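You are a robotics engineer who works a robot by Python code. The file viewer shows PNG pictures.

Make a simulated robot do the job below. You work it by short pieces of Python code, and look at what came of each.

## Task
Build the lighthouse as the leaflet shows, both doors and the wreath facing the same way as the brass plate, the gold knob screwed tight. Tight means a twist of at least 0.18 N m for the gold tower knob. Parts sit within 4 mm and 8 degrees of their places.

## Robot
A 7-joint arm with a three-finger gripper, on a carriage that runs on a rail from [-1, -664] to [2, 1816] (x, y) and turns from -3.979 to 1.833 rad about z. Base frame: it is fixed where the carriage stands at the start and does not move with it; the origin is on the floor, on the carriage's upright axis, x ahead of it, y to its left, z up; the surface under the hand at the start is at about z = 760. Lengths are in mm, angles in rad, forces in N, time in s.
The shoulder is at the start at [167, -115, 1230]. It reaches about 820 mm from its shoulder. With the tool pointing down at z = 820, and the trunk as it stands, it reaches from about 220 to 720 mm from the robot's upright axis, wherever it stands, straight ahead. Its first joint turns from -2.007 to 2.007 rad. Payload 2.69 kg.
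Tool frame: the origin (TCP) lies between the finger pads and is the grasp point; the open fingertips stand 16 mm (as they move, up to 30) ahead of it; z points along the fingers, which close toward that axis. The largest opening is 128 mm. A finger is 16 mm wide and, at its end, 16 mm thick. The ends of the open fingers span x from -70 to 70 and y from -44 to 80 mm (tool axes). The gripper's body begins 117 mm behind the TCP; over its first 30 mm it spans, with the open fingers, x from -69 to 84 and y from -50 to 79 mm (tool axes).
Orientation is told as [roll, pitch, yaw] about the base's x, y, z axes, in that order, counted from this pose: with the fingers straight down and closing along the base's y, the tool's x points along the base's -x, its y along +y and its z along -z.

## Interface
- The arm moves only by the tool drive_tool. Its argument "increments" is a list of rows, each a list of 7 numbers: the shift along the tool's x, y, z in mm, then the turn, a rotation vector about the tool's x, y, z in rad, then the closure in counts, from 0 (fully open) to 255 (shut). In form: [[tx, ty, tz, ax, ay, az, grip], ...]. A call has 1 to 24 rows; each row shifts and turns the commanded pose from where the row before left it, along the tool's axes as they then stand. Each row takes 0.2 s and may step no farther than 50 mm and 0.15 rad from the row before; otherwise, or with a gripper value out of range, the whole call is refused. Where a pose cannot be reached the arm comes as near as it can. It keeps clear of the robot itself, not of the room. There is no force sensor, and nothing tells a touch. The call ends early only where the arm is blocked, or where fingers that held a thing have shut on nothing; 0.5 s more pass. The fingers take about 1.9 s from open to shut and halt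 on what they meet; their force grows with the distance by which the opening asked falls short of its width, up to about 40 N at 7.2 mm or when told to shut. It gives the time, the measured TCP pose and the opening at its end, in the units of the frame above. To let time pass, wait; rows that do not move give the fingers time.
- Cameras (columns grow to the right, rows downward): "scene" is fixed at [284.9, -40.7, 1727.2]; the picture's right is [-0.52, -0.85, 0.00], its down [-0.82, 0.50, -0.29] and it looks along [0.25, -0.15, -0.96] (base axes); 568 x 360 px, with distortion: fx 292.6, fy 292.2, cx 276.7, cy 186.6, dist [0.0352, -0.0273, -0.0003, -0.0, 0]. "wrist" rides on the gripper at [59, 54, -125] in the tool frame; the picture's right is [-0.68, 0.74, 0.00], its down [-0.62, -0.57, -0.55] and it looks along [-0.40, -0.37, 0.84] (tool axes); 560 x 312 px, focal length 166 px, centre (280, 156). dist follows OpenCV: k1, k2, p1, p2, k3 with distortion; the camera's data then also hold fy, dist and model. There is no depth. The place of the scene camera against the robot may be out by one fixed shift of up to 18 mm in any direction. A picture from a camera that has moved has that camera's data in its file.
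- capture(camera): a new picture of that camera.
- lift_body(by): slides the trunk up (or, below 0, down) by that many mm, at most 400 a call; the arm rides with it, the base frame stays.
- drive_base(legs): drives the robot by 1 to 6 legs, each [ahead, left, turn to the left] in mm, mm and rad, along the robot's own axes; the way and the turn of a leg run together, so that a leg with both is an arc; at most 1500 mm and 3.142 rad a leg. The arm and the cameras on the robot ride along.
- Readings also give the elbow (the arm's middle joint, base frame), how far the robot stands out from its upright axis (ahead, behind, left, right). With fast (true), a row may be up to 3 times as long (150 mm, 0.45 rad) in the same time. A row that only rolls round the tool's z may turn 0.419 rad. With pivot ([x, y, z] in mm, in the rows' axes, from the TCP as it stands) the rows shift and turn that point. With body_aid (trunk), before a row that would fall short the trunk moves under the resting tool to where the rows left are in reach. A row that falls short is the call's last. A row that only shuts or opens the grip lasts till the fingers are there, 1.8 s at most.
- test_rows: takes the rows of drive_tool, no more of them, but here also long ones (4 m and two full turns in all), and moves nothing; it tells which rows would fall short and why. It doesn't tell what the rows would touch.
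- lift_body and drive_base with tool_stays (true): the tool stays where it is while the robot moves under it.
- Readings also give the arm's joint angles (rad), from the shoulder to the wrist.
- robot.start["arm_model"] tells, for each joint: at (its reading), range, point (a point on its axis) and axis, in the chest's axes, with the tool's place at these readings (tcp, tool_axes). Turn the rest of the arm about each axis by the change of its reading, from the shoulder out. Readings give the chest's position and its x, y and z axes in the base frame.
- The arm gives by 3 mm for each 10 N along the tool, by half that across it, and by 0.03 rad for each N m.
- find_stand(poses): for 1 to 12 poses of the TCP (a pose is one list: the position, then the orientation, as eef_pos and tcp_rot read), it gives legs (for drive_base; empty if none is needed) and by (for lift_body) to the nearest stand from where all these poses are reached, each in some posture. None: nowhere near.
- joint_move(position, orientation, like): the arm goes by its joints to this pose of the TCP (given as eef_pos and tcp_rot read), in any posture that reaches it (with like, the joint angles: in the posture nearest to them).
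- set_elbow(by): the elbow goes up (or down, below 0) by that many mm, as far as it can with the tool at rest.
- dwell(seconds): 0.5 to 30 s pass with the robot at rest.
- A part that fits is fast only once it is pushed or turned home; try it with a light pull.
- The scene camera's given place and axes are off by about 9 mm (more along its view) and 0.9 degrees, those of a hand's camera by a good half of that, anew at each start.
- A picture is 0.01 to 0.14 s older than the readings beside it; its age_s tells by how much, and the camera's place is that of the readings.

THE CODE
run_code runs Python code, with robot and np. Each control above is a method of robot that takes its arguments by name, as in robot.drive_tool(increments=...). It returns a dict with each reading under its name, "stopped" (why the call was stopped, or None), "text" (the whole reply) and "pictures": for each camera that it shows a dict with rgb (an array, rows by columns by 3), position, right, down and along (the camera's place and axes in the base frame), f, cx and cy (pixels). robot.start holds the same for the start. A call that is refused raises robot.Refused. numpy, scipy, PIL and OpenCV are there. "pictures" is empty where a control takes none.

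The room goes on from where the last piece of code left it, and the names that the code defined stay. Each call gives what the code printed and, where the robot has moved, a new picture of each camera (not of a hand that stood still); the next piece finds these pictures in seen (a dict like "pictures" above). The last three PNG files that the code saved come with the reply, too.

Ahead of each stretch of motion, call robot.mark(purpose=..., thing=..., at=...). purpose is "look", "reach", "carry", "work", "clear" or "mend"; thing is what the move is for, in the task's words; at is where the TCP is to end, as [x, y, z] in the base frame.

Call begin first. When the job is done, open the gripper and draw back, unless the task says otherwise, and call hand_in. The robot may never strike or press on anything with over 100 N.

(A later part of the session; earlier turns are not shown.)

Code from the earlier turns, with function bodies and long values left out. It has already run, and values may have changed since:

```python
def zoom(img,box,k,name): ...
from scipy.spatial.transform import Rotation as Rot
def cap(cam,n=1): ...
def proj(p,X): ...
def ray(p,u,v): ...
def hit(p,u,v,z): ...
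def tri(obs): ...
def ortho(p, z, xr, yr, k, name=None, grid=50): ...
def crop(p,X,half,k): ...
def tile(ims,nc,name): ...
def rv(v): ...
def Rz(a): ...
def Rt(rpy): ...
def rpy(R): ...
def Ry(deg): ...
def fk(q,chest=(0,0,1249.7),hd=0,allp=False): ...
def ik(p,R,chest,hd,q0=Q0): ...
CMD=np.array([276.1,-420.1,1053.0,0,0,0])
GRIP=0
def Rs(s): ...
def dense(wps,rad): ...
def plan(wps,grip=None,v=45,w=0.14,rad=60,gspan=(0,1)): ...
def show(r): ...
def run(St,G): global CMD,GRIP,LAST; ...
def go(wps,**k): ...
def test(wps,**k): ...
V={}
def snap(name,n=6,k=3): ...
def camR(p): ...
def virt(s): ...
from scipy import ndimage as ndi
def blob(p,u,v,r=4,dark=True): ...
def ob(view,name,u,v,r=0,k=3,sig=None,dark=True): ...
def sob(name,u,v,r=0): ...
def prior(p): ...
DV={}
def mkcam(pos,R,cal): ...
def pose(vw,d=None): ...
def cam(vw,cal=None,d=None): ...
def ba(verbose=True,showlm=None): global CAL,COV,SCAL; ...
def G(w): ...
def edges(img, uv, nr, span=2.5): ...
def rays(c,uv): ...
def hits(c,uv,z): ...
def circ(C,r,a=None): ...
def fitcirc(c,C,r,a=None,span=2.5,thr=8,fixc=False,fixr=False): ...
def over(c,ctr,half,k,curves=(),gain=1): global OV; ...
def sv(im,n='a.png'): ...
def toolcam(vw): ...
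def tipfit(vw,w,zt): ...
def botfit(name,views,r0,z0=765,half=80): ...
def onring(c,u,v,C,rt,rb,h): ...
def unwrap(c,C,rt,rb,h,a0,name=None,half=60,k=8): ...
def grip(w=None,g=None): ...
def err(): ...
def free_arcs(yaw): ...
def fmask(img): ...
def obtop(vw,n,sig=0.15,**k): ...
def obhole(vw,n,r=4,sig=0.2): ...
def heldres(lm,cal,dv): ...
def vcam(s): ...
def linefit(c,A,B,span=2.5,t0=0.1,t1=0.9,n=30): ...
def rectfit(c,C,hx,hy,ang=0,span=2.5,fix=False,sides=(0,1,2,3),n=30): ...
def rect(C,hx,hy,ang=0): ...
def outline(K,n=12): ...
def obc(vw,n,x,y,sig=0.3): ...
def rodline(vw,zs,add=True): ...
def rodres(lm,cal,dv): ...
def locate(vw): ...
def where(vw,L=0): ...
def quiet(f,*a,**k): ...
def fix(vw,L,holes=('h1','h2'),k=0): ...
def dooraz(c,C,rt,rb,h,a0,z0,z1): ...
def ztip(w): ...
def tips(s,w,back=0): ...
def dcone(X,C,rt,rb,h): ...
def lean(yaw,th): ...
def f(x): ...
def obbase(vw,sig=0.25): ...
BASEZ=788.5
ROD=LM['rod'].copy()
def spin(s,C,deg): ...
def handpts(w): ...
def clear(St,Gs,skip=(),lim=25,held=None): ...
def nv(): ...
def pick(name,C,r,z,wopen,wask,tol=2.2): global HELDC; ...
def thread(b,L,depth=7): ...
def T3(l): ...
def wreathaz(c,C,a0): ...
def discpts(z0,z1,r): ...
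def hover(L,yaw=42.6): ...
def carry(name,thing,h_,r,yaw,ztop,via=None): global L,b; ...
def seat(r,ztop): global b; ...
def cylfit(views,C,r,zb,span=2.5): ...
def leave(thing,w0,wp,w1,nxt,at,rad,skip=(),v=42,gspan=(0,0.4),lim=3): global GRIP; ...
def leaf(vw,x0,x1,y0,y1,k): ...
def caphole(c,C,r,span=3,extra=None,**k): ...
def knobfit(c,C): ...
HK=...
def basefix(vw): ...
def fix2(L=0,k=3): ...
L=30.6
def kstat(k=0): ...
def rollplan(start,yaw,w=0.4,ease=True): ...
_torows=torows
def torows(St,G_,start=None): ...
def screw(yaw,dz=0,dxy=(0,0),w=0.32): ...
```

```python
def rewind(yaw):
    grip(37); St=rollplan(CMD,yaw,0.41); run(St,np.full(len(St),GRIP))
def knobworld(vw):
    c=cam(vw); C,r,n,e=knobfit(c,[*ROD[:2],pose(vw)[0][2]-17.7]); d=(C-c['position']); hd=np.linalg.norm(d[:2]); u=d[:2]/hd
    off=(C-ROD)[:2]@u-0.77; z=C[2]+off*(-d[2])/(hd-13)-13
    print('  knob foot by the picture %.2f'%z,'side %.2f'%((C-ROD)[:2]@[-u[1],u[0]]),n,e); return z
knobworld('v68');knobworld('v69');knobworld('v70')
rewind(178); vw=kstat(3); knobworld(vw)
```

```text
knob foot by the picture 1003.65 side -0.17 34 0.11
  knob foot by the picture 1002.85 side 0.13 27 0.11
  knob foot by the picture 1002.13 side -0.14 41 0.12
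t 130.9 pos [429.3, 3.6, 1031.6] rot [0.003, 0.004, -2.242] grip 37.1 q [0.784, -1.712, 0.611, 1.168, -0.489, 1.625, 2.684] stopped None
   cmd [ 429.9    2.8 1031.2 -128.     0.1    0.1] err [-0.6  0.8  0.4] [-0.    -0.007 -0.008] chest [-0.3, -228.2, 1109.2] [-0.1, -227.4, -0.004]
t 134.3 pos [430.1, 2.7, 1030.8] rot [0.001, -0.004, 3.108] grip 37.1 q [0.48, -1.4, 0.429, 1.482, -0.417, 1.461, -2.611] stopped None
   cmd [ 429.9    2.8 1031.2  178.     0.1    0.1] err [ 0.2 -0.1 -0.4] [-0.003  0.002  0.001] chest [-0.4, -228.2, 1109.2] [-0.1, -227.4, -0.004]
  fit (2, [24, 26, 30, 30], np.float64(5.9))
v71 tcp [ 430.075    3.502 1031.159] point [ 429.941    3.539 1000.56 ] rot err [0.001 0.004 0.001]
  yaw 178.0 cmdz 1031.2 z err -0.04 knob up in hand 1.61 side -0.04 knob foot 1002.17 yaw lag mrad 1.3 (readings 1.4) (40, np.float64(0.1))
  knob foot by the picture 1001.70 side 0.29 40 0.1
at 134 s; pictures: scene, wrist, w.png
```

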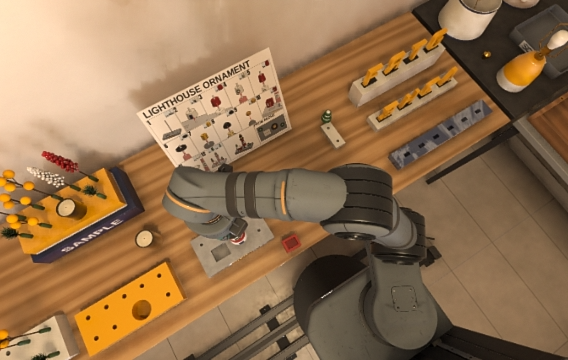

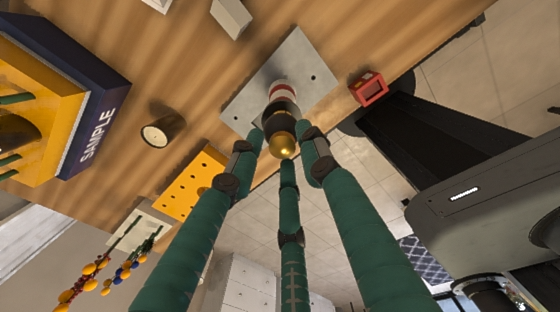

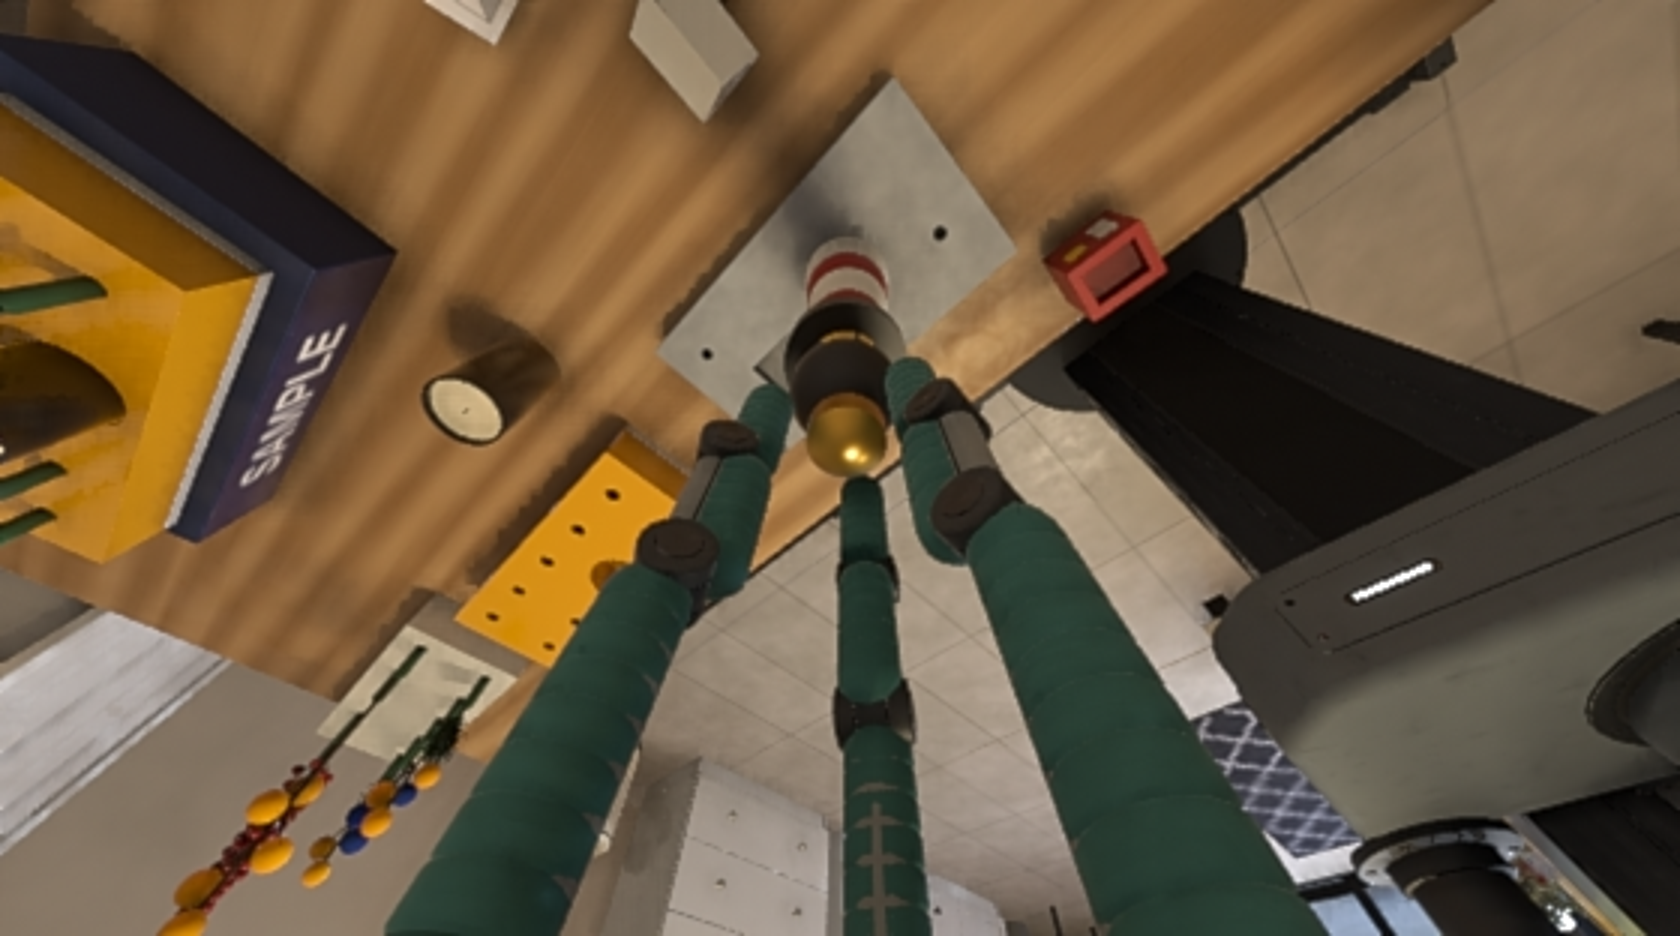

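```python
def basepose(vw):
    d=DV.get(vw); DV[vw]=np.zeros(6); x,n,e=rectfit(cam(vw),(429.5,25.5,BASEZ),65,119.8,span=3.5,fix=True); DV[vw]=d; print('  base',x,n,e); return x
grip(23.5)
screw(42.6,dz=-1.0,w=0.35); vw=kstat(0); knobworld(vw); x=basepose(vw)
lag=Rot.from_matrix(pose(vw)[1]@Rs(CMD).T).as_rotvec()[2]
if abs(x[4])<0.6 and lag<0.002:
    screw(-128,dz=-1.2,w=0.35); vw=kstat(3); knobworld(vw); basepose(vw)
```

```text
t 134.8 pos [430.1, 2.8, 1030.8] rot [-0.001, -0.004, 3.108] grip 25.8 q [0.48, -1.4, 0.428, 1.484, -0.417, 1.461, -2.613] stopped None
   cmd [ 429.9    2.8 1031.2  178.     0.1    0.1] err [ 0.2  0.  -0.4] [-0.001  0.002  0.001] chest [-0.3, -228.1, 1109.2] [-0.1, -227.4, -0.004]
t 136.8 pos [430.7, 3.7, 1032.2] rot [-0.002, 0.002, 0.738] grip 25.8 q [0.599, -1.527, 0.501, 1.367, -0.443, 1.517, -0.253] stopped None
   cmd [ 429.9    2.8 1030.2   42.6    0.1    0.1] err [0.8 0.9 2. ] [-0.005 -0.002 -0.006] chest [1.2, -227.8, 1110.5] [-0.1, -227.4, -0.004]
  fit (2, [30, 30, 30, 18], np.float64(9.9))
v72 tcp [ 430.127    3.722 1030.936] point [ 430.073    3.614 1000.336] rot err [-0.004  0.002 -0.005]
  yaw 42.6 cmdz 1030.2 z err 0.74 knob up in hand 1.91 side -0.09 knob foot 1002.25 yaw lag mrad -5.1 (readings -5.3) (27, np.float64(0.15))
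  knob foot by the picture 1001.66 side -3.90 25 0.47
  base [430.525  26.559  65.    119.801  -0.156] [30, 30, 30, 17] 0.38
t 139.1 pos [429.0, 3.8, 1029.7] rot [0.0, 0.002, -2.237] grip 25.8 q [0.799, -1.724, 0.625, 1.148, -0.489, 1.632, 2.672] stopped None
   cmd [ 429.9    2.8 1029.  -128.     0.1    0.1] err [-0.9  1.   0.7] [-0.    -0.003 -0.003] chest [1.0, -228.3, 1110.3] [-0.1, -227.5, -0.004]
  fit (2, [30, 20, 30, 30], np.float64(6.3))
v73 tcp [ 430.164    3.986 1029.92 ] point [430.203   4.061 999.32 ] rot err [ 0.002 -0.001 -0.003]
  yaw -128.0 cmdz 1029.0 z err 0.92 knob up in hand 1.74 side -0.15 knob foot 1001.06 yaw lag mrad -3.1 (readings -3.3) (40, np.float64(0.2))
  knob foot by the picture 1000.57 side -0.09 40 0.11
  base [430.621  25.661  65.    119.8    -0.1  ] [30, 18, 30, 30] 0.19
at 139 s; pictures: scene, wrist, w.png
```

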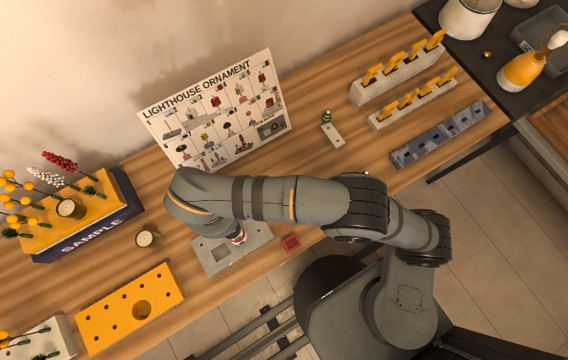

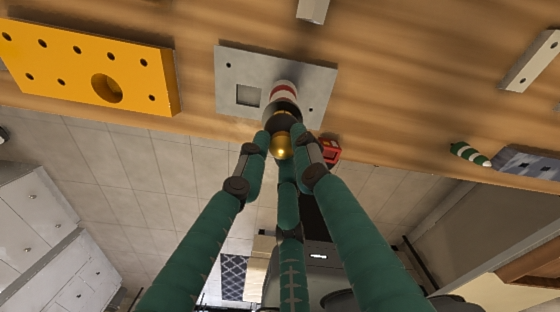

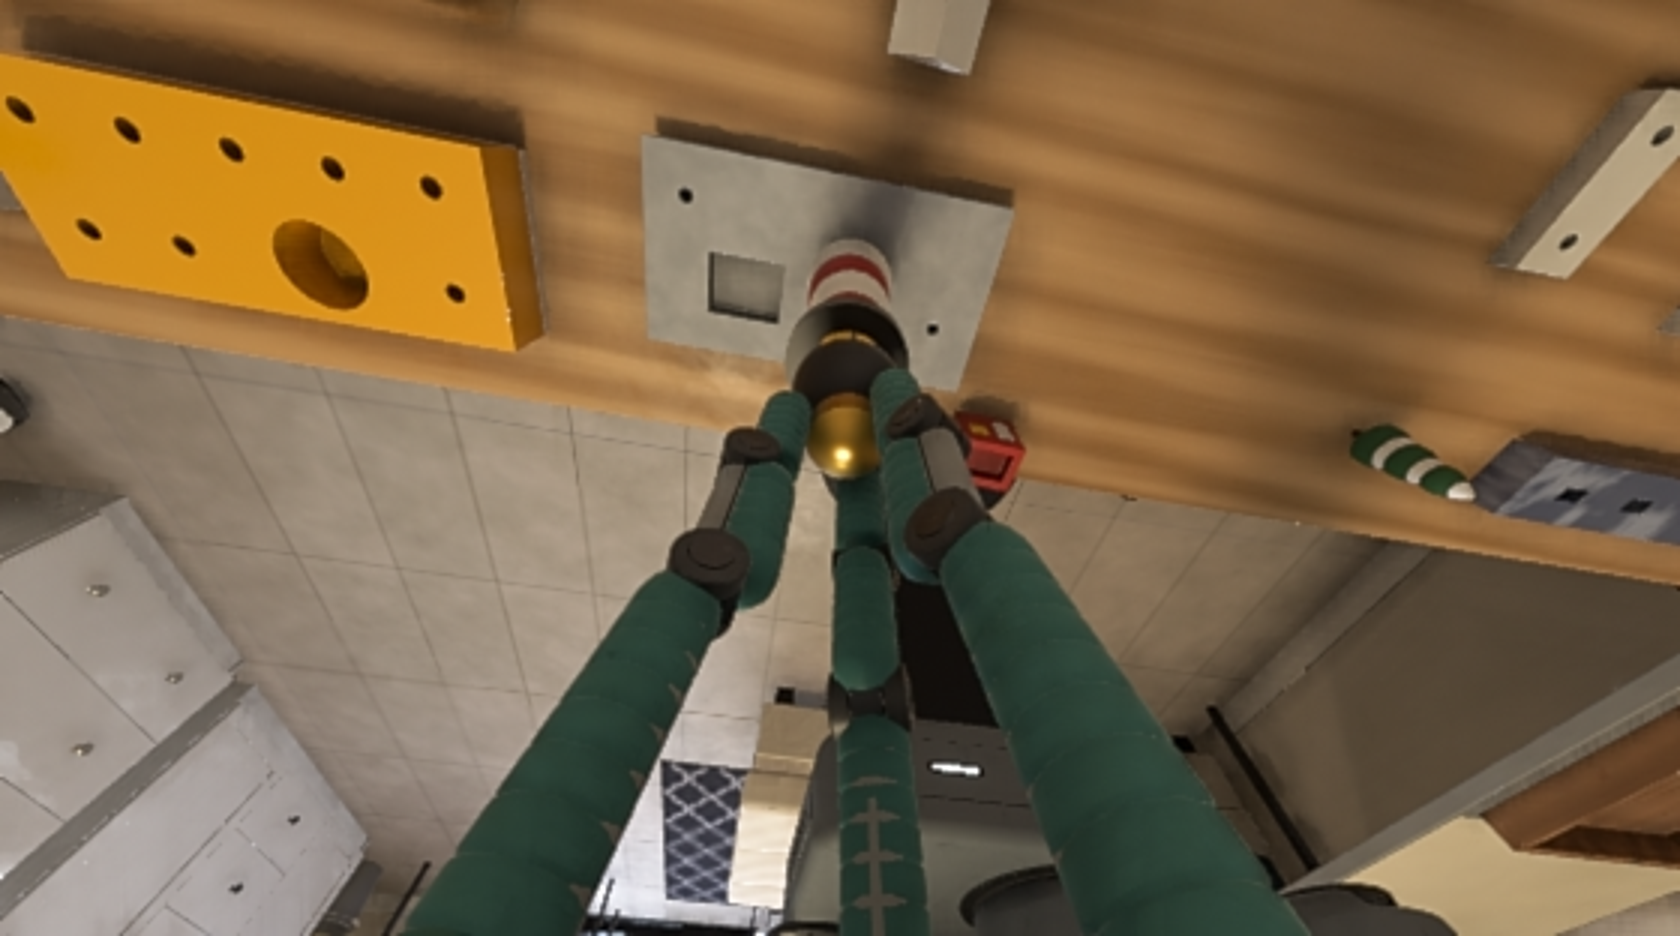

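```python
def lagof(vw): return Rot.from_matrix(pose(vw)[1]@Rs(CMD).T).as_rotvec()[2]
rewind(178); vw=kstat(0); knobworld(vw)
grip(23.5)
screw(42.6,dz=-0.5,w=0.35); vw=kstat(3); knobworld(vw); x=basepose(vw)
if abs(x[4])<0.6 and lagof(vw)<0.0:
    screw(-128,dz=-0.8,w=0.35); vw=kstat(3); knobworld(vw); basepose(vw)
```

```text
t 139.6 pos [430.5, 3.9, 1029.0] rot [0.0, 0.002, -2.241] grip 37.2 q [0.803, -1.728, 0.625, 1.152, -0.487, 1.628, 2.676] stopped None
   cmd [ 429.9    2.8 1029.  -128.     0.1    0.1] err [0.6 1.1 0. ] [-0.    -0.003 -0.007] chest [-0.4, -228.4, 1109.4] [-0.1, -227.5, -0.004]
t 143.0 pos [430.9, 3.8, 1029.4] rot [-0.002, 0.0, 3.111] grip 37.2 q [0.443, -1.363, 0.405, 1.52, -0.412, 1.438, -2.606] stopped None
   cmd [ 429.9    2.8 1029.   178.     0.1    0.1] err [1.  1.  0.4] [ 0.    -0.002  0.004] chest [-0.4, -228.6, 1106.7] [-0.1, -227.5, -0.004]
  fit (2, [24, 28, 30, 30], np.float64(7.6))
v74 tcp [ 430.529    3.596 1029.119] point [430.549   3.673 998.519] rot err [ 0.003 -0.001  0.004]
  yaw 178.0 cmdz 1029.0 z err 0.12 knob up in hand -5.16 side 0.30 knob foot 993.35 yaw lag mrad 4.0 (readings 4.5) (41, np.float64(0.08))
  knob foot by the picture 990.75 side 0.20 41 0.09
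t 143.7 pos [430.6, 4.0, 1029.4] rot [-0.002, 0.0, 3.104] grip 26.1 q [0.443, -1.363, 0.405, 1.52, -0.412, 1.44, -2.601] stopped None
   cmd [ 429.9    2.8 1029.   178.     0.1    0.1] err [0.7 1.2 0.4] [ 0.    -0.002 -0.003] chest [-0.5, -228.6, 1106.7] [-0.1, -227.5, -0.004]
t 145.7 pos [430.7, 4.0, 1028.9] rot [0.003, 0.0, 0.743] grip 26.1 q [0.607, -1.534, 0.506, 1.372, -0.435, 1.503, -0.257] stopped None
   cmd [ 429.9    2.8 1028.5   42.6    0.1    0.1] err [0.8 1.2 0.4] [ 0.     0.    -0.001] chest [-0.6, -227.8, 1111.3] [-0.1, -227.4, -0.004]
  fit (2, [30, 29, 30, 18], np.float64(5.4))
v75 tcp [ 429.956    3.261 1028.277] point [429.866   3.263 997.677] rot err [0.    0.003 0.   ]
  yaw 42.6 cmdz 1028.5 z err -0.22 knob up in hand 2.34 side -0.16 knob foot 1000.02 yaw lag mrad 0.3 (readings 0.4) (27, np.float64(0.13))
  knob foot by the picture 999.97 side -3.01 26 0.5
  base [429.967  25.806  65.001 119.8     0.045] [30, 30, 30, 16] 0.24
at 146 s; pictures: scene, wrist, w.png
```

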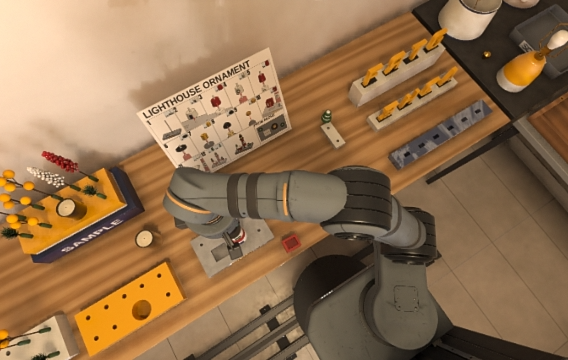

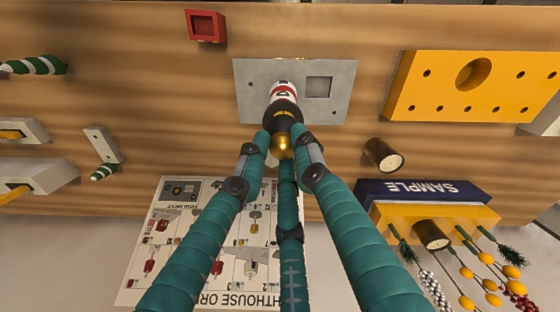

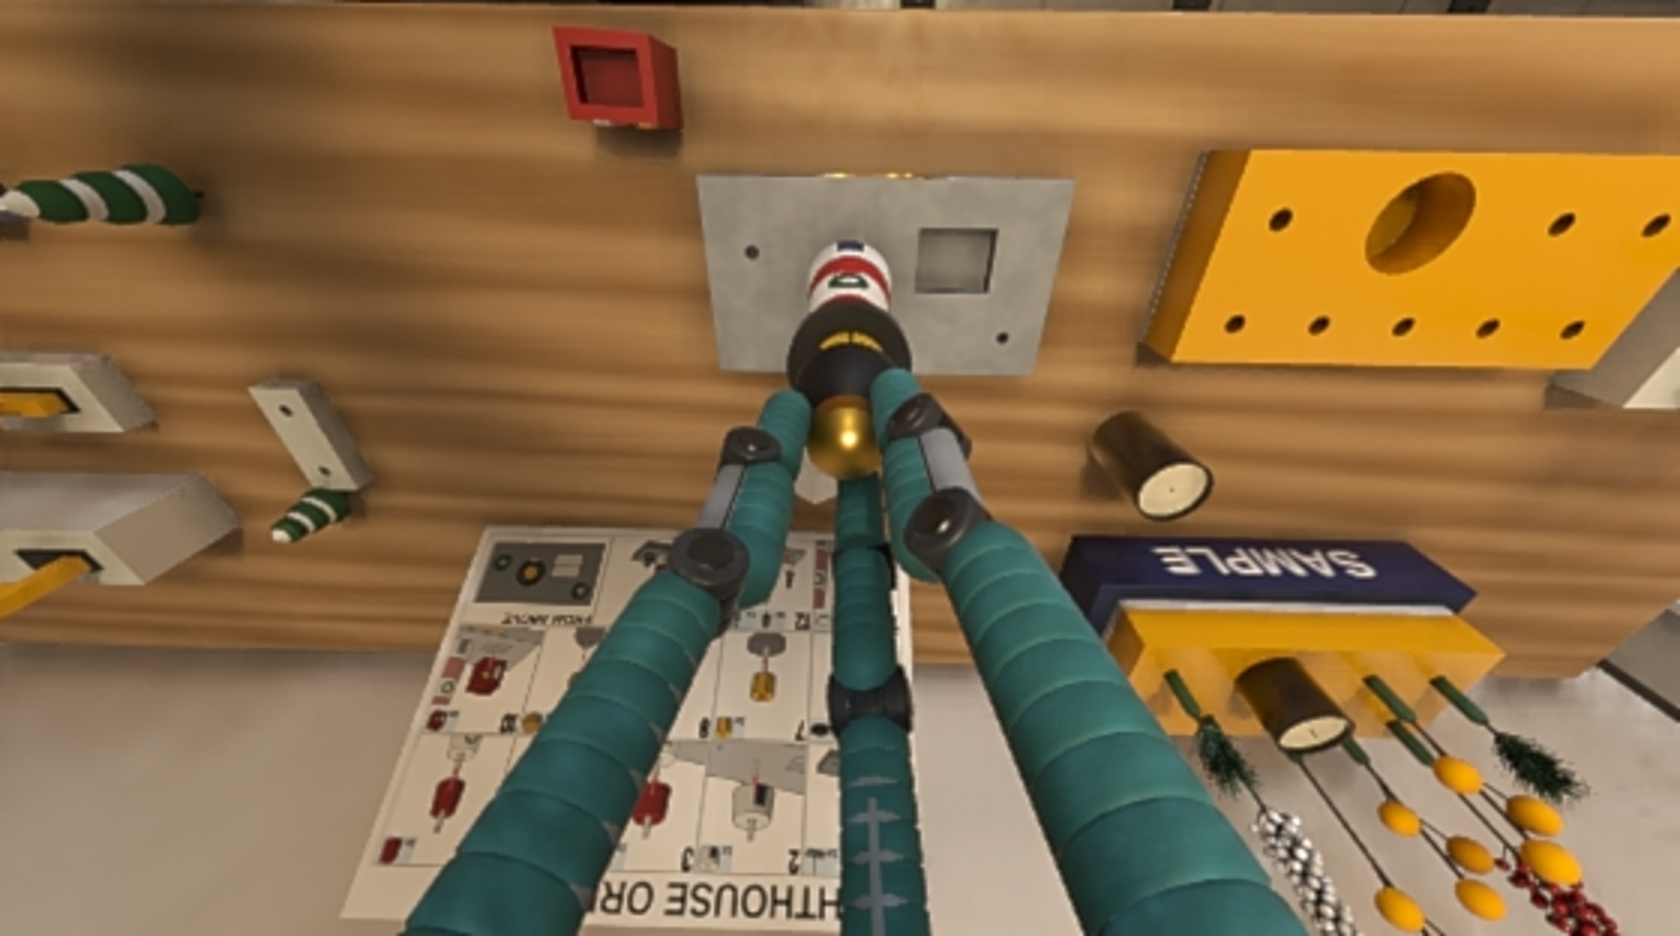

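```python
def vedge(c,v0,v1,sign,ch=(1,1,0),half=4):
    u0=proj(c,[*ROD[:2],1005])[0]; vs=np.arange(v0,v1,0.05); pr=0
    for du in np.arange(-half,half+.1,1.):
        pr=pr+ndi.map_coordinates(c['rgb'].astype(float)@np.array(ch,float),[vs,np.full_like(vs,u0+du)],order=3)
    g=np.gradient(ndi.gaussian_filter1d(pr,8))*sign; i=g.argmax(); w=np.clip(g-0.5*g[i],0,None)*(abs(vs-vs[i])<1.6); return u0,(w*vs).sum()/w.sum()
def zat(c,uv,r):
    d=rays(c,np.array([uv]))[0]; hd=np.linalg.norm((ROD-c['position'])[:2])-r; return c['position'][2]+d[2]*hd/np.hypot(d[0],d[1])
def kheight(vw):
    c=cam(vw); u=(c['position']-ROD)*[1,1,0]; u/=np.linalg.norm(u); P_=lambda r,z: proj(c,np.array([*ROD[:2],z])+u*r)[1]
    a=vedge(c,P_(20,974.3)-2.5,P_(20,974.3)+3,-1,(1,1,-1)); b_=vedge(c,P_(13,1004)-3,P_(13,1004)+2.5,1,(1,0,-1.3)); d=vedge(c,b_[1]+2,b_[1]+6,1,(0,1,0))
    za,zb,zd=zat(c,a,20),zat(c,b_,13),zat(c,d,13); print(vw,round(V[vw]['cmd'][3]),'dome foot %.2f  band bottom %.2f top %.2f | above dome foot %.2f %.2f'%(za,zb,zd,zb-za,zd-za))
for v in('v68','v71','v74','v69','v72','v75','v70','v73'): kheight(v)
tile([over(cam(v),(282,128),32,8,gain=1.3) for v in('v69','v72','v75','v68','v71','v74')],3,'a.png')
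```

```text
v68 175 dome foot 974.34  band bottom 1006.62 top 1018.48 | above dome foot 32.28 44.13
v71 178 dome foot 973.76  band bottom 1005.99 top 1016.89 | above dome foot 32.24 43.14
v74 178 dome foot 974.00  band bottom 1005.35 top 1016.12 | above dome foot 31.35 42.12
v69 43 dome foot 974.90  band bottom 1006.70 top 1017.71 | above dome foot 31.80 42.80
v72 43 dome foot 976.62  band bottom 1006.78 top 1017.75 | above dome foot 30.16 41.13
v75 43 dome foot 975.08  band bottom 1005.67 top 1015.13 | above dome foot 30.59 40.05
v70 -128 dome foot 972.71  band bottom 1006.07 top 1017.11 | above dome foot 33.36 44.40
v73 -128 dome foot 972.20  band bottom 1005.11 top 1015.65 | above dome foot 32.91 43.45
at 146 s; pictures: a.png
```

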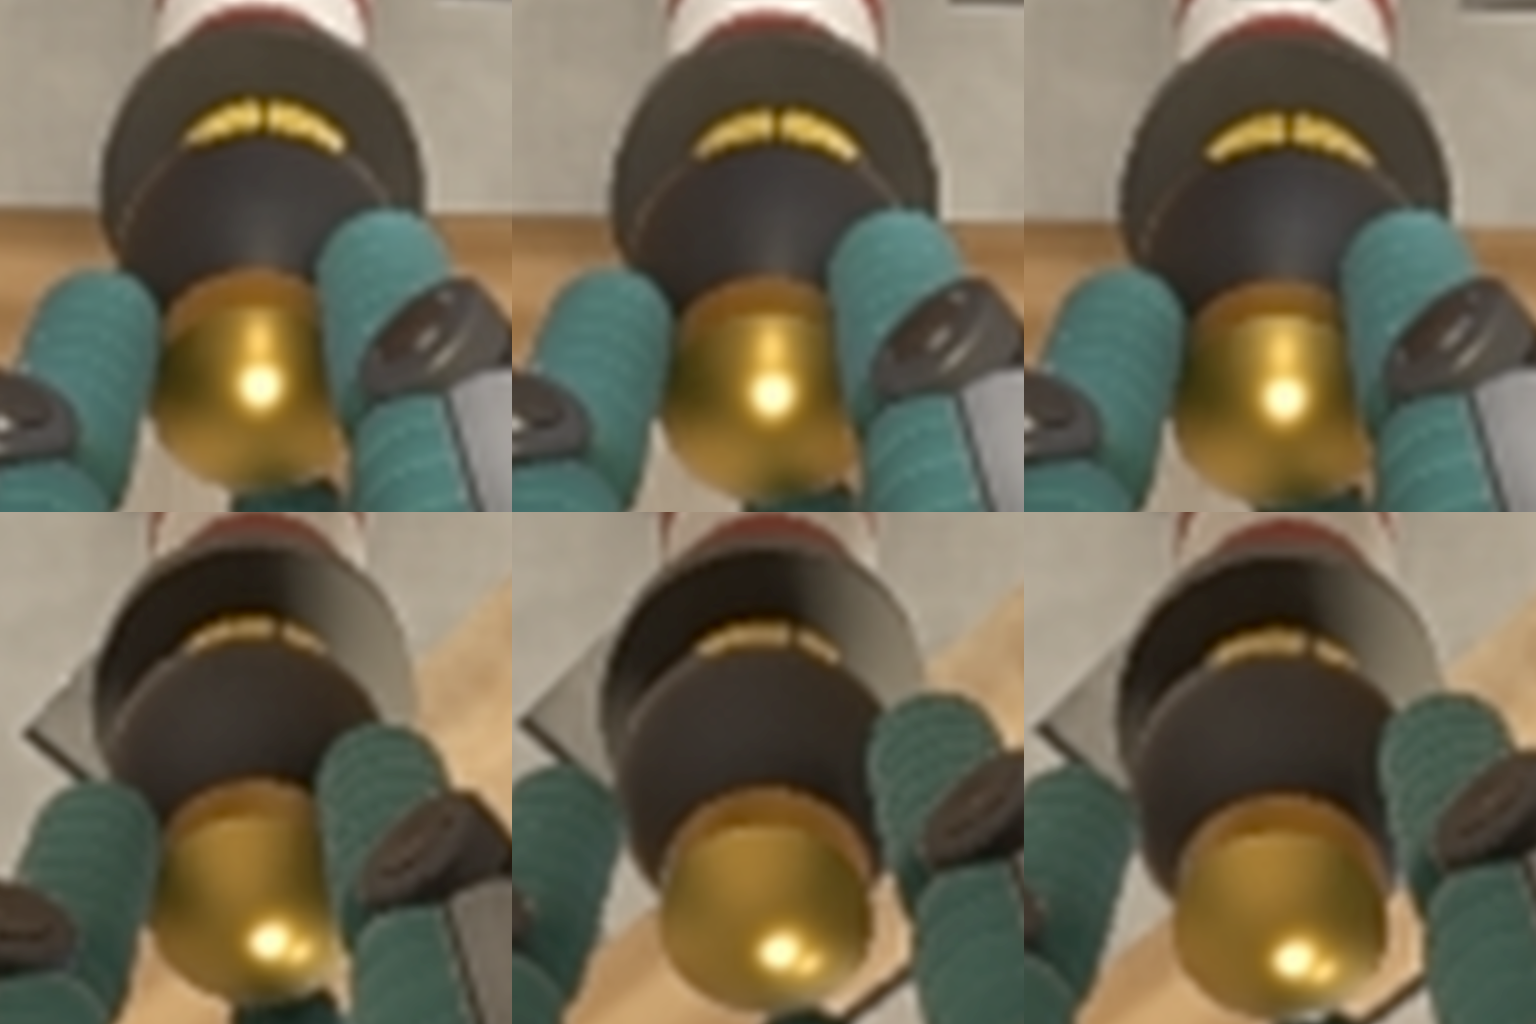

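```python
screw(17,w=0.2); vw=kstat(0); x=basepose(vw); kheight(vw)
```

```text
t 146.8 pos [430.6, 3.9, 1028.8] rot [0.002, 0.002, 0.292] grip 26.1 q [0.621, -1.548, 0.511, 1.361, -0.435, 1.506, 0.194] stopped None
   cmd [ 429.9    2.8 1028.5   17.     0.1    0.1] err [0.7 1.1 0.3] [-0.     0.001 -0.005] chest [-0.6, -227.9, 1111.3] [-0.1, -227.5, -0.004]
  fit (2, [30, 30, 28, 16], np.float64(4.1))
v76 tcp [ 429.807    3.732 1028.083] point [429.72    3.788 997.483] rot err [ 0.002  0.003 -0.005]
  yaw 17.0 cmdz 1028.5 z err -0.42 knob up in hand 2.28 side 0.60 knob foot 999.76 yaw lag mrad -5.0 (readings -5.1) (28, np.float64(0.08))
  base [429.768  26.025  65.    119.8    -0.231] [30, 30, 30, 16] 0.2
v76 17 dome foot 974.17  band bottom 1005.42 top 1014.69 | above dome foot 31.25 40.53
at 147 s; pictures: scene, wrist
```

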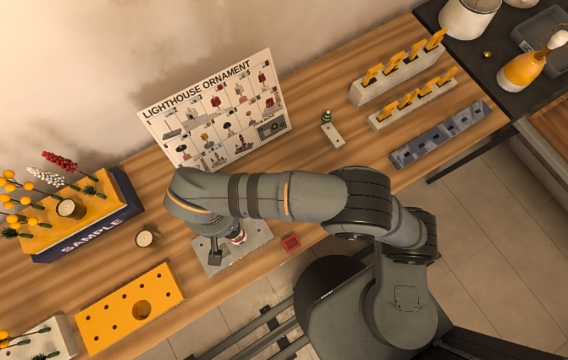

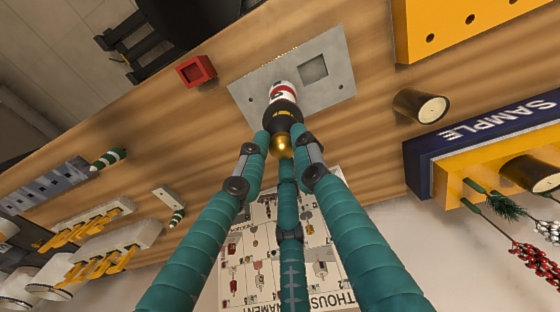

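```python
def steps(yaws,dz=0,w=0.35):
    global vw
    for i,y in enumerate(yaws):
        screw(y,dz=dz if i==0 else 0,w=w); vw=kstat(0); x=basepose(vw); kheight(vw)
        if abs(x[4])>0.6 or lagof(vw)>0.002: print('STOP'); return False
    return True
steps([-55,-128],dz=-0.5)
```

```text
t 148.2 pos [430.6, 4.0, 1028.6] rot [0.002, 0.001, -0.958] grip 26.1 q [0.66, -1.588, 0.532, 1.307, -0.452, 1.548, 1.429] stopped None
   cmd [ 429.9    2.8 1028.   -55.     0.1    0.1] err [0.7 1.2 0.6] [ 0.    -0.003  0.002] chest [0.1, -227.5, 1108.0] [-0.1, -227.5, -0.004]
  fit (1, [24, 28, 15, 30], np.float64(8.8))
v77 tcp [ 429.899    3.981 1028.311] point [429.861   4.033 997.711] rot err [0.002 0.001 0.002]
  yaw -55.0 cmdz 1028.0 z err 0.31 knob up in hand 1.96 side -1.41 knob foot 999.67 yaw lag mrad 2.0 (readings 1.9) (28, np.float64(0.35))
  base [430.667  26.144  65.    119.8    -0.104] [25, 30, 14, 30] 0.21
v77 -55 dome foot 972.44  band bottom 1004.59 top 1014.80 | above dome foot 32.15 42.36
t 149.6 pos [429.9, 3.7, 1028.0] rot [0.003, 0.003, -2.237] grip 26.1 q [0.778, -1.705, 0.611, 1.178, -0.482, 1.613, 2.681] stopped None
   cmd [ 429.9    2.8 1028.  -128.     0.1    0.1] err [0.  0.9 0. ] [-0.001 -0.006 -0.003] chest [0.4, -228.7, 1109.3] [-0.1, -227.5, -0.004]
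  fit (2, [30, 18, 30, 30], np.float64(7.4))
v78 tcp [ 429.965    3.696 1027.877] point [430.012   3.738 997.277] rot err [ 0.001 -0.002 -0.003]
  yaw -128.0 cmdz 1028.0 z err -0.12 knob up in hand 2.34 side 0.03 knob foot 999.62 yaw lag mrad -2.6 (readings -2.7) (36, np.float64(0.1))
  base [430.89   25.218  65.    119.8    -0.062] [30, 17, 30, 30] 0.2
v78 -128 dome foot 972.57  band bottom 1004.50 top 1014.68 | above dome foot 31.93 42.10
at 150 s; pictures: scene, wrist
```

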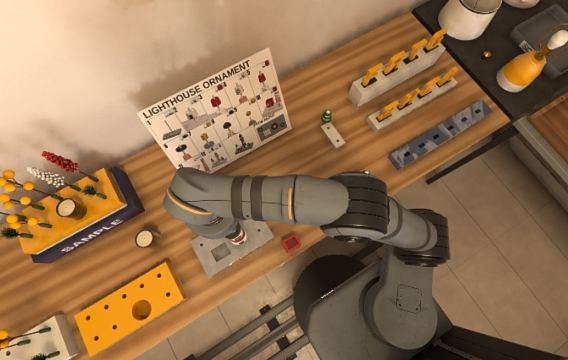

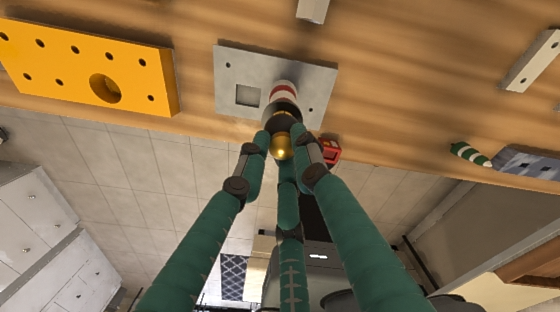

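```python
rewind(180); vw=kstat(0); kheight(vw)
grip(24.4)
def steps(yaws,dz=0,w=0.38,lim=0.004):
    global vw
    for i,y in enumerate(yaws):
        screw(y,dz=dz if i==0 else 0,w=w); vw=quiet(kstat,0); x=quiet(basepose,vw); print('  lag %.1f mrad, base angle %.2f'%(lagof(vw)*1e3,x[4])); kheight(vw)
        if abs(x[4])>0.6 or lagof(vw)>lim: print('STOP'); return False
    return True
steps([42.6,-128],dz=-0.6)
```

```text
t 150.1 pos [429.9, 3.7, 1028.0] rot [0.003, 0.003, -2.237] grip 37.1 q [0.778, -1.705, 0.611, 1.18, -0.482, 1.613, 2.683] stopped None
   cmd [ 429.9    2.8 1028.  -128.     0.1    0.1] err [0.  0.9 0. ] [-0.001 -0.006 -0.003] chest [0.4, -228.7, 1109.3] [-0.1, -227.5, -0.004]
t 153.6 pos [430.8, 5.0, 1027.7] rot [0.002, -0.003, -3.136] grip 37.1 q [0.45, -1.372, 0.415, 1.517, -0.41, 1.433, -2.639] stopped None
   cmd [ 429.9    2.8 1028.   180.     0.1    0.1] err [ 0.9  2.2 -0.3] [-0.004  0.001  0.006] chest [0.4, -228.6, 1108.8] [-0.1, -227.5, -0.004]
  fit (2, [23, 24, 30, 30], np.float64(6.5))
v79 tcp [ 430.161    4.215 1027.781] point [430.11    4.219 997.181] rot err [0.    0.002 0.006]
  yaw 180.0 cmdz 1028.0 z err -0.22 knob up in hand 1.59 side 0.29 knob foot 998.78 yaw lag mrad 6.0 (readings 6.1) (41, np.float64(0.12))
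v79 180 dome foot 972.99  band bottom 1004.18 top 1014.33 | above dome foot 31.19 41.34
t 154.1 pos [429.6, 4.3, 1027.6] rot [-0.002, 0.0, 3.137] grip 25.5 q [0.452, -1.374, 0.414, 1.52, -0.41, 1.431, -2.628] stopped None
   cmd [ 429.9    2.8 1028.   180.     0.1    0.1] err [-0.3  1.5 -0.4] [ 0.    -0.002 -0.005] chest [0.6, -228.5, 1108.8] [-0.1, -227.4, -0.004]
t 156.1 pos [429.6, 4.3, 1027.1] rot [0.001, 0.001, 0.737] grip 25.5 q [0.609, -1.538, 0.506, 1.374, -0.436, 1.499, -0.244] stopped None
   cmd [ 429.9    2.8 1027.4   42.6    0.1    0.1] err [-0.3  1.5 -0.3] [-0.002 -0.    -0.007] chest [-0.7, -228.0, 1110.7] [-0.1, -227.5, -0.004]
  lag -7.0 mrad, base angle 0.07
v80 43 dome foot 974.22  band bottom 1004.06 top 1013.43 | above dome foot 29.84 39.21
t 158.2 pos [430.9, 4.1, 1027.6] rot [-0.001, 0.002, -2.233] grip 25.5 q [0.798, -1.721, 0.623, 1.164, -0.48, 1.616, 2.674] stopped None
   cmd [ 429.9    2.8 1027.4 -128.     0.1    0.1] err [1.  1.3 0.2] [ 0.    -0.002  0.001] chest [-0.0, -228.5, 1110.8] [-0.1, -227.4, -0.004]
  lag -0.1 mrad, base angle -0.05
v81 -128 dome foot 973.31  band bottom 1003.94 top 1014.06 | above dome foot 30.62 40.74
at 158 s; pictures: scene, wrist
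```

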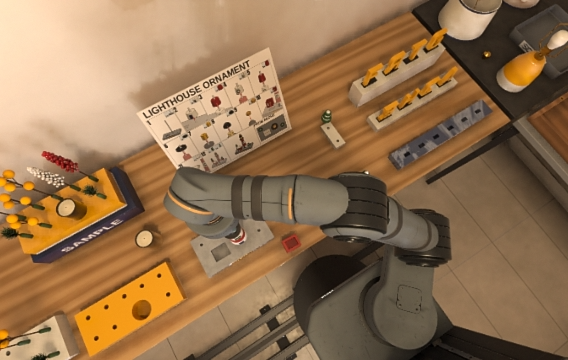

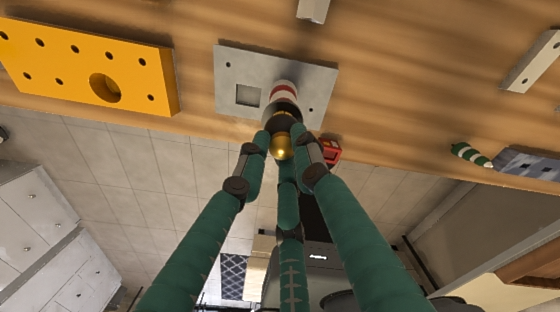

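```python
rewind(180); vw=kstat(0); kheight(vw)
grip(24.4)
steps([42.6,-45,-128],dz=-0.8)
```

```text
t 158.7 pos [430.9, 4.1, 1027.6] rot [-0.001, 0.002, -2.235] grip 37.8 q [0.796, -1.721, 0.623, 1.164, -0.48, 1.616, 2.676] stopped None
   cmd [ 429.9    2.8 1027.4 -128.     0.1    0.1] err [1.  1.3 0.2] [ 0.    -0.002 -0.001] chest [-0.1, -228.5, 1110.8] [-0.1, -227.5, -0.004]
t 162.1 pos [431.3, 3.7, 1027.8] rot [-0.003, 0.003, -3.141] grip 37.8 q [0.473, -1.393, 0.421, 1.506, -0.41, 1.435, -2.634] stopped None
   cmd [ 429.9    2.8 1027.4  180.     0.1    0.1] err [1.4 0.9 0.4] [ 0.001 -0.005  0.001] chest [-0.2, -227.7, 1108.1] [-0.1, -227.4, -0.004]
  fit (2, [23, 26, 30, 30], np.float64(7.0))
v82 tcp [ 430.452    3.228 1027.462] point [430.483   3.324 996.862] rot err [ 0.003 -0.001 -0.   ]
  yaw 180.0 cmdz 1027.4 z err 0.06 knob up in hand -1.33 side 2.76 knob foot 995.53 yaw lag mrad -0.0 (readings -0.0) (34, np.float64(0.52))
v82 180 dome foot 973.64  band bottom 1003.97 top 1014.10 | above dome foot 30.33 40.46
t 163.3 pos [430.9, 4.1, 1028.0] rot [-0.003, -0.002, 3.139] grip 26.0 q [0.471, -1.393, 0.421, 1.506, -0.41, 1.435, -2.632] stopped None
   cmd [ 429.9    2.8 1027.4  180.     0.1    0.1] err [1.  1.3 0.6] [ 0.001  0.    -0.003] chest [-0.4, -227.7, 1108.1] [-0.1, -227.4, -0.004]
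t 165.3 pos [430.8, 4.3, 1027.1] rot [-0.008, 0.0, 0.737] grip 26.0 q [0.578, -1.51, 0.489, 1.407, -0.433, 1.48, -0.236] stopped None
   cmd [ 429.9    2.8 1026.6   42.6    0.1    0.1] err [0.9 1.5 0.5] [-0.008 -0.007 -0.007] chest [-0.2, -227.1, 1110.4] [-0.1, -227.5, -0.004]
  lag -4.9 mrad, base angle -0.29
v83 43 dome foot 976.43  band bottom 1004.78 top 1013.83 | above dome foot 28.35 37.40
t 166.8 pos [429.2, 4.3, 1026.3] rot [0.0, -0.001, -0.791] grip 26.0 q [0.674, -1.604, 0.543, 1.309, -0.449, 1.531, 1.271] stopped None
   cmd [ 429.9    2.8 1026.6  -45.     0.1    0.1] err [-0.7  1.5 -0.3] [-0.002 -0.002 -0.006] chest [-0.5, -228.6, 1109.8] [-0.1, -227.5, -0.004]
  lag -4.7 mrad, base angle -0.21
v84 -45 dome foot 972.13  band bottom 1002.77 top 1012.62 | above dome foot 30.64 40.49
t 168.2 pos [429.2, 4.4, 1026.4] rot [0.0, -0.001, -2.242] grip 25.5 q [0.733, -1.662, 0.581, 1.225, -0.475, 1.592, 2.697] stopped None
   cmd [ 429.9    2.8 1026.6 -128.     0.1    0.1] err [-0.7  1.6 -0.2] [-0.003 -0.001 -0.008] chest [0.6, -228.9, 1105.8] [-0.1, -227.5, -0.004]
  lag -7.2 mrad, base angle -0.12
v85 -128 dome foot 972.83  band bottom 1003.19 top 1013.04 | above dome foot 30.36 40.21
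at 168 s; pictures: scene, wrist
```

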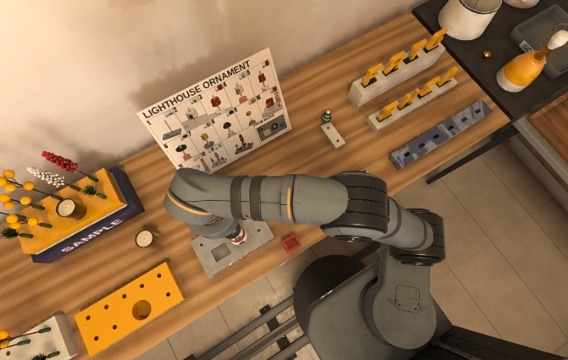

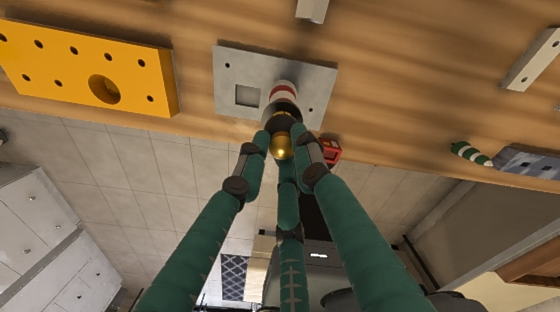

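```python
rewind(180); vw=kstat(0); kheight(vw)
grip(23.3)
steps([120,60,0,-60,-125],dz=0,w=0.3)
```

```text
t 168.7 pos [429.4, 4.4, 1026.5] rot [0.003, 0.0, -2.236] grip 36.7 q [0.733, -1.662, 0.581, 1.225, -0.475, 1.592, 2.691] stopped None
   cmd [ 429.9    2.8 1026.6 -128.     0.1    0.1] err [-0.5  1.6 -0.1] [-0.004 -0.004 -0.002] chest [0.6, -228.8, 1105.8] [-0.1, -227.5, -0.004]
t 172.2 pos [428.9, 3.0, 1027.7] rot [-0.004, 0.0, -3.14] grip 36.7 q [0.459, -1.379, 0.414, 1.522, -0.405, 1.426, -2.634] stopped None
   cmd [ 429.9    2.8 1026.6  180.     0.1    0.1] err [-1.   0.2  1.1] [ 0.002 -0.002  0.002] chest [-0.4, -228.7, 1108.0] [-0.1, -227.4, -0.004]
  fit (2, [24, 21, 30, 30], np.float64(5.9))
v86 tcp [ 429.689    3.242 1026.933] point [429.672   3.378 996.333] rot err [0.004 0.001 0.002]
  yaw 180.0 cmdz 1026.6 z err 0.33 knob up in hand 1.84 side -0.52 knob foot 998.17 yaw lag mrad 2.3 (readings 2.1) (39, np.float64(0.1))
v86 180 dome foot 973.31  band bottom 1003.08 top 1012.93 | above dome foot 29.77 39.61
t 172.7 pos [429.3, 3.5, 1027.4] rot [-0.004, 0.0, -3.14] grip 25.4 q [0.457, -1.379, 0.414, 1.52, -0.407, 1.426, -2.635] stopped None
   cmd [ 429.9    2.8 1026.6  180.     0.1    0.1] err [-0.6  0.7  0.8] [ 0.002 -0.002  0.002] chest [-0.2, -228.5, 1108.0] [-0.1, -227.5, -0.004]
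t 174.1 pos [430.1, 4.5, 1026.8] rot [0.001, 0.002, 2.094] grip 25.9 q [0.527, -1.454, 0.459, 1.452, -0.422, 1.461, -1.59] stopped None
   cmd [ 429.9    2.8 1026.6  120.     0.1    0.1] err [0.2 1.7 0.2] [-0.004 -0.002 -0.   ] chest [-0.7, -228.8, 1109.9] [-0.1, -227.5, -0.004]
  lag -0.3 mrad, base angle 0.00
v87 120 dome foot 974.30  band bottom 1002.45 top 1012.68 | above dome foot 28.15 38.39
t 175.4 pos [430.1, 4.3, 1026.6] rot [-0.003, -0.005, 1.047] grip 25.9 q [0.548, -1.477, 0.464, 1.443, -0.422, 1.457, -0.539] stopped None
   cmd [ 429.9    2.8 1026.6   60.     0.1    0.1] err [ 0.2  1.5 -0. ] [ 0.001 -0.007 -0.   ] chest [-0.8, -229.1, 1109.9] [-0.1, -227.5, -0.004]
  lag 0.2 mrad, base angle -0.05
v88 60 dome foot 974.83  band bottom 1003.28 top 1012.73 | above dome foot 28.45 37.90
t 176.9 pos [430.3, 4.4, 1026.5] rot [-0.002, 0.003, -0.001] grip 25.5 q [0.639, -1.569, 0.527, 1.342, -0.442, 1.513, 0.485] stopped None
   cmd [ 429.9    2.8 1026.6    0.     0.1    0.1] err [ 0.4  1.6 -0.1] [-0.004  0.001 -0.001] chest [0.0, -228.1, 1111.9] [-0.1, -227.5, -0.004]
  lag 1.1 mrad, base angle -0.16
v89 0 dome foot 973.90  band bottom 1003.54 top 1013.06 | above dome foot 29.63 39.16
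t 178.3 pos [430.3, 4.4, 1026.5] rot [-0.004, 0.002, -1.048] grip 25.5 q [0.675, -1.602, 0.552, 1.302, -0.447, 1.538, 1.522] stopped None
   cmd [ 429.9    2.8 1026.6  -60.     0.1    0.1] err [ 0.4  1.6 -0.1] [-0.002  0.003 -0.001] chest [0.0, -228.2, 1111.9] [-0.1, -227.5, -0.004]
  lag -1.6 mrad, base angle -0.19
v90 -60 dome foot 972.93  band bottom 1003.06 top 1013.08 | above dome foot 30.13 40.15
t 179.6 pos [430.1, 4.3, 1026.6] rot [0.001, 0.002, -2.179] grip 25.5 q [0.775, -1.702, 0.609, 1.189, -0.478, 1.602, 2.627] stopped None
   cmd [ 429.9    2.8 1026.6 -125.     0.1    0.1] err [ 0.2  1.5 -0. ] [-0.001 -0.004  0.003] chest [-0.3, -229.2, 1108.8] [-0.1, -227.4, -0.004]
  lag 4.1 mrad, base angle -0.17
v91 -125 dome foot 971.71  band bottom 1002.40 top 1012.38 | above dome foot 30.69 40.67
STOP
at 180 s; pictures: scene, wrist
```

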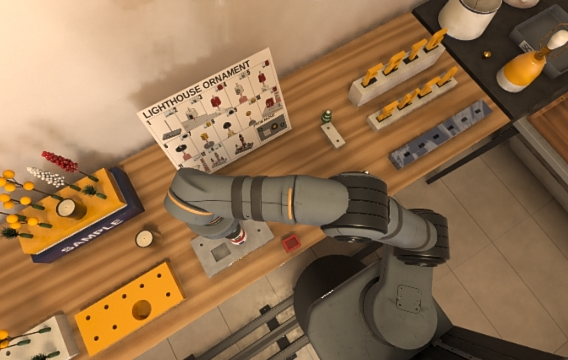

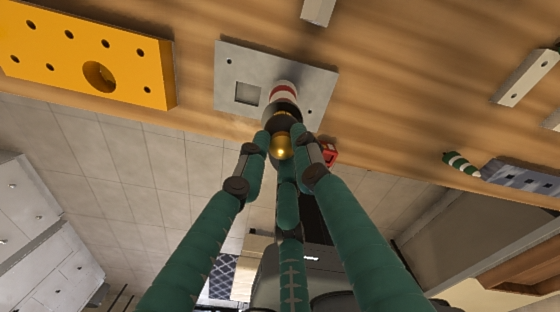

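```python
rewind(180); vw=kstat(0); kheight(vw)
grip(20.5); vw=quiet(kstat,0); print(lagof(vw)*1e3)
steps([165],w=0.12,lim=1)
```

```text
t 180.1 pos [430.1, 4.3, 1026.6] rot [0.003, 0.002, -2.184] grip 37.0 q [0.777, -1.703, 0.609, 1.189, -0.478, 1.602, 2.634] stopped None
   cmd [ 429.9    2.8 1026.6 -125.     0.1    0.1] err [ 0.2  1.5 -0. ] [-0.002 -0.005 -0.002] chest [-0.2, -229.2, 1108.8] [-0.1, -227.5, -0.004]
t 183.3 pos [430.4, 4.2, 1027.0] rot [-0.004, -0.002, -3.14] grip 37.0 q [0.466, -1.386, 0.419, 1.518, -0.405, 1.421, -2.63] stopped None
   cmd [ 429.9    2.8 1026.6  180.     0.1    0.1] err [0.5 1.4 0.4] [0.002 0.    0.002] chest [-0.3, -229.2, 1109.1] [-0.1, -227.5, -0.004]
  fit (2, [24, 26, 30, 30], np.float64(5.5))
v92 tcp [ 430.258    3.385 1026.486] point [430.264   3.53  995.887] rot err [ 0.005 -0.     0.001]
  yaw 180.0 cmdz 1026.6 z err -0.11 knob up in hand 2.19 side 0.14 knob foot 998.07 yaw lag mrad 1.2 (readings 1.2) (36, np.float64(0.12))
v92 180 dome foot 972.22  band bottom 1002.20 top 1012.10 | above dome foot 29.98 39.88
t 184.3 pos [430.2, 4.3, 1026.9] rot [-0.004, -0.002, -3.138] grip 25.1 q [0.466, -1.388, 0.419, 1.518, -0.405, 1.421, -2.63] stopped None
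   cmd [ 429.9    2.8 1026.6  180.     0.1    0.1] err [0.3 1.5 0.3] [0.002 0.    0.004] chest [-0.2, -229.1, 1109.1] [-0.1, -227.5, -0.004]
2.5741300821272475
t 185.4 pos [430.1, 4.3, 1026.9] rot [-0.003, 0.0, 2.886] grip 25.7 q [0.464, -1.388, 0.417, 1.52, -0.407, 1.421, -2.368] stopped None
   cmd [ 429.9    2.8 1026.6  165.     0.1    0.1] err [0.2 1.5 0.3] [ 0.001 -0.003  0.006] chest [-0.2, -229.1, 1109.1] [-0.1, -227.5, -0.004]
  lag 5.5 mrad, base angle -0.15
v94 165 dome foot 972.76  band bottom 1002.04 top 1012.35 | above dome foot 29.28 39.59
at 185 s; pictures: scene, wrist
```

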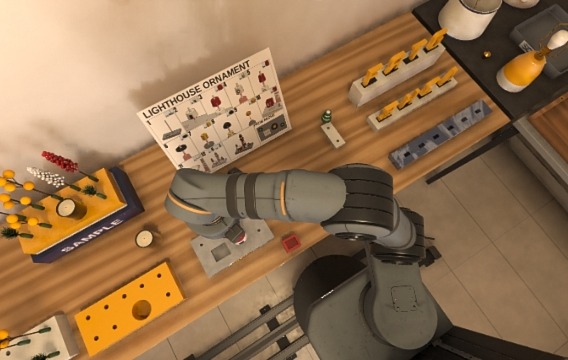

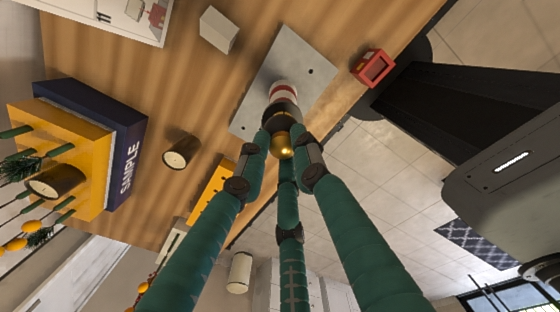

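```python
steps([135,105],w=0.15,lim=0.012)
```

```text
t 186.8 pos [430.2, 4.5, 1026.8] rot [0.0, -0.001, 2.356] grip 25.7 q [0.532, -1.459, 0.461, 1.454, -0.419, 1.454, -1.848] stopped None
   cmd [ 429.9    2.8 1026.6  135.     0.1    0.1] err [0.3 1.7 0.2] [-0.001 -0.001 -0.   ] chest [-0.2, -228.7, 1110.2] [-0.1, -227.5, -0.004]
  lag -1.3 mrad, base angle -0.10
v95 135 dome foot 973.04  band bottom 1002.34 top 1012.39 | above dome foot 29.29 39.34
t 188.0 pos [430.2, 4.4, 1026.6] rot [0.0, 0.001, 1.84] grip 25.7 q [0.539, -1.466, 0.466, 1.447, -0.421, 1.457, -1.335] stopped None
   cmd [ 429.9    2.8 1026.6  105.     0.1    0.1] err [ 0.3  1.6 -0. ] [-0.003 -0.002  0.007] chest [-0.2, -228.7, 1110.2] [-0.1, -227.5, -0.004]
  lag 8.6 mrad, base angle -0.12
v96 105 dome foot 974.21  band bottom 1002.08 top 1011.85 | above dome foot 27.87 37.64
at 188 s; pictures: scene, wrist
```

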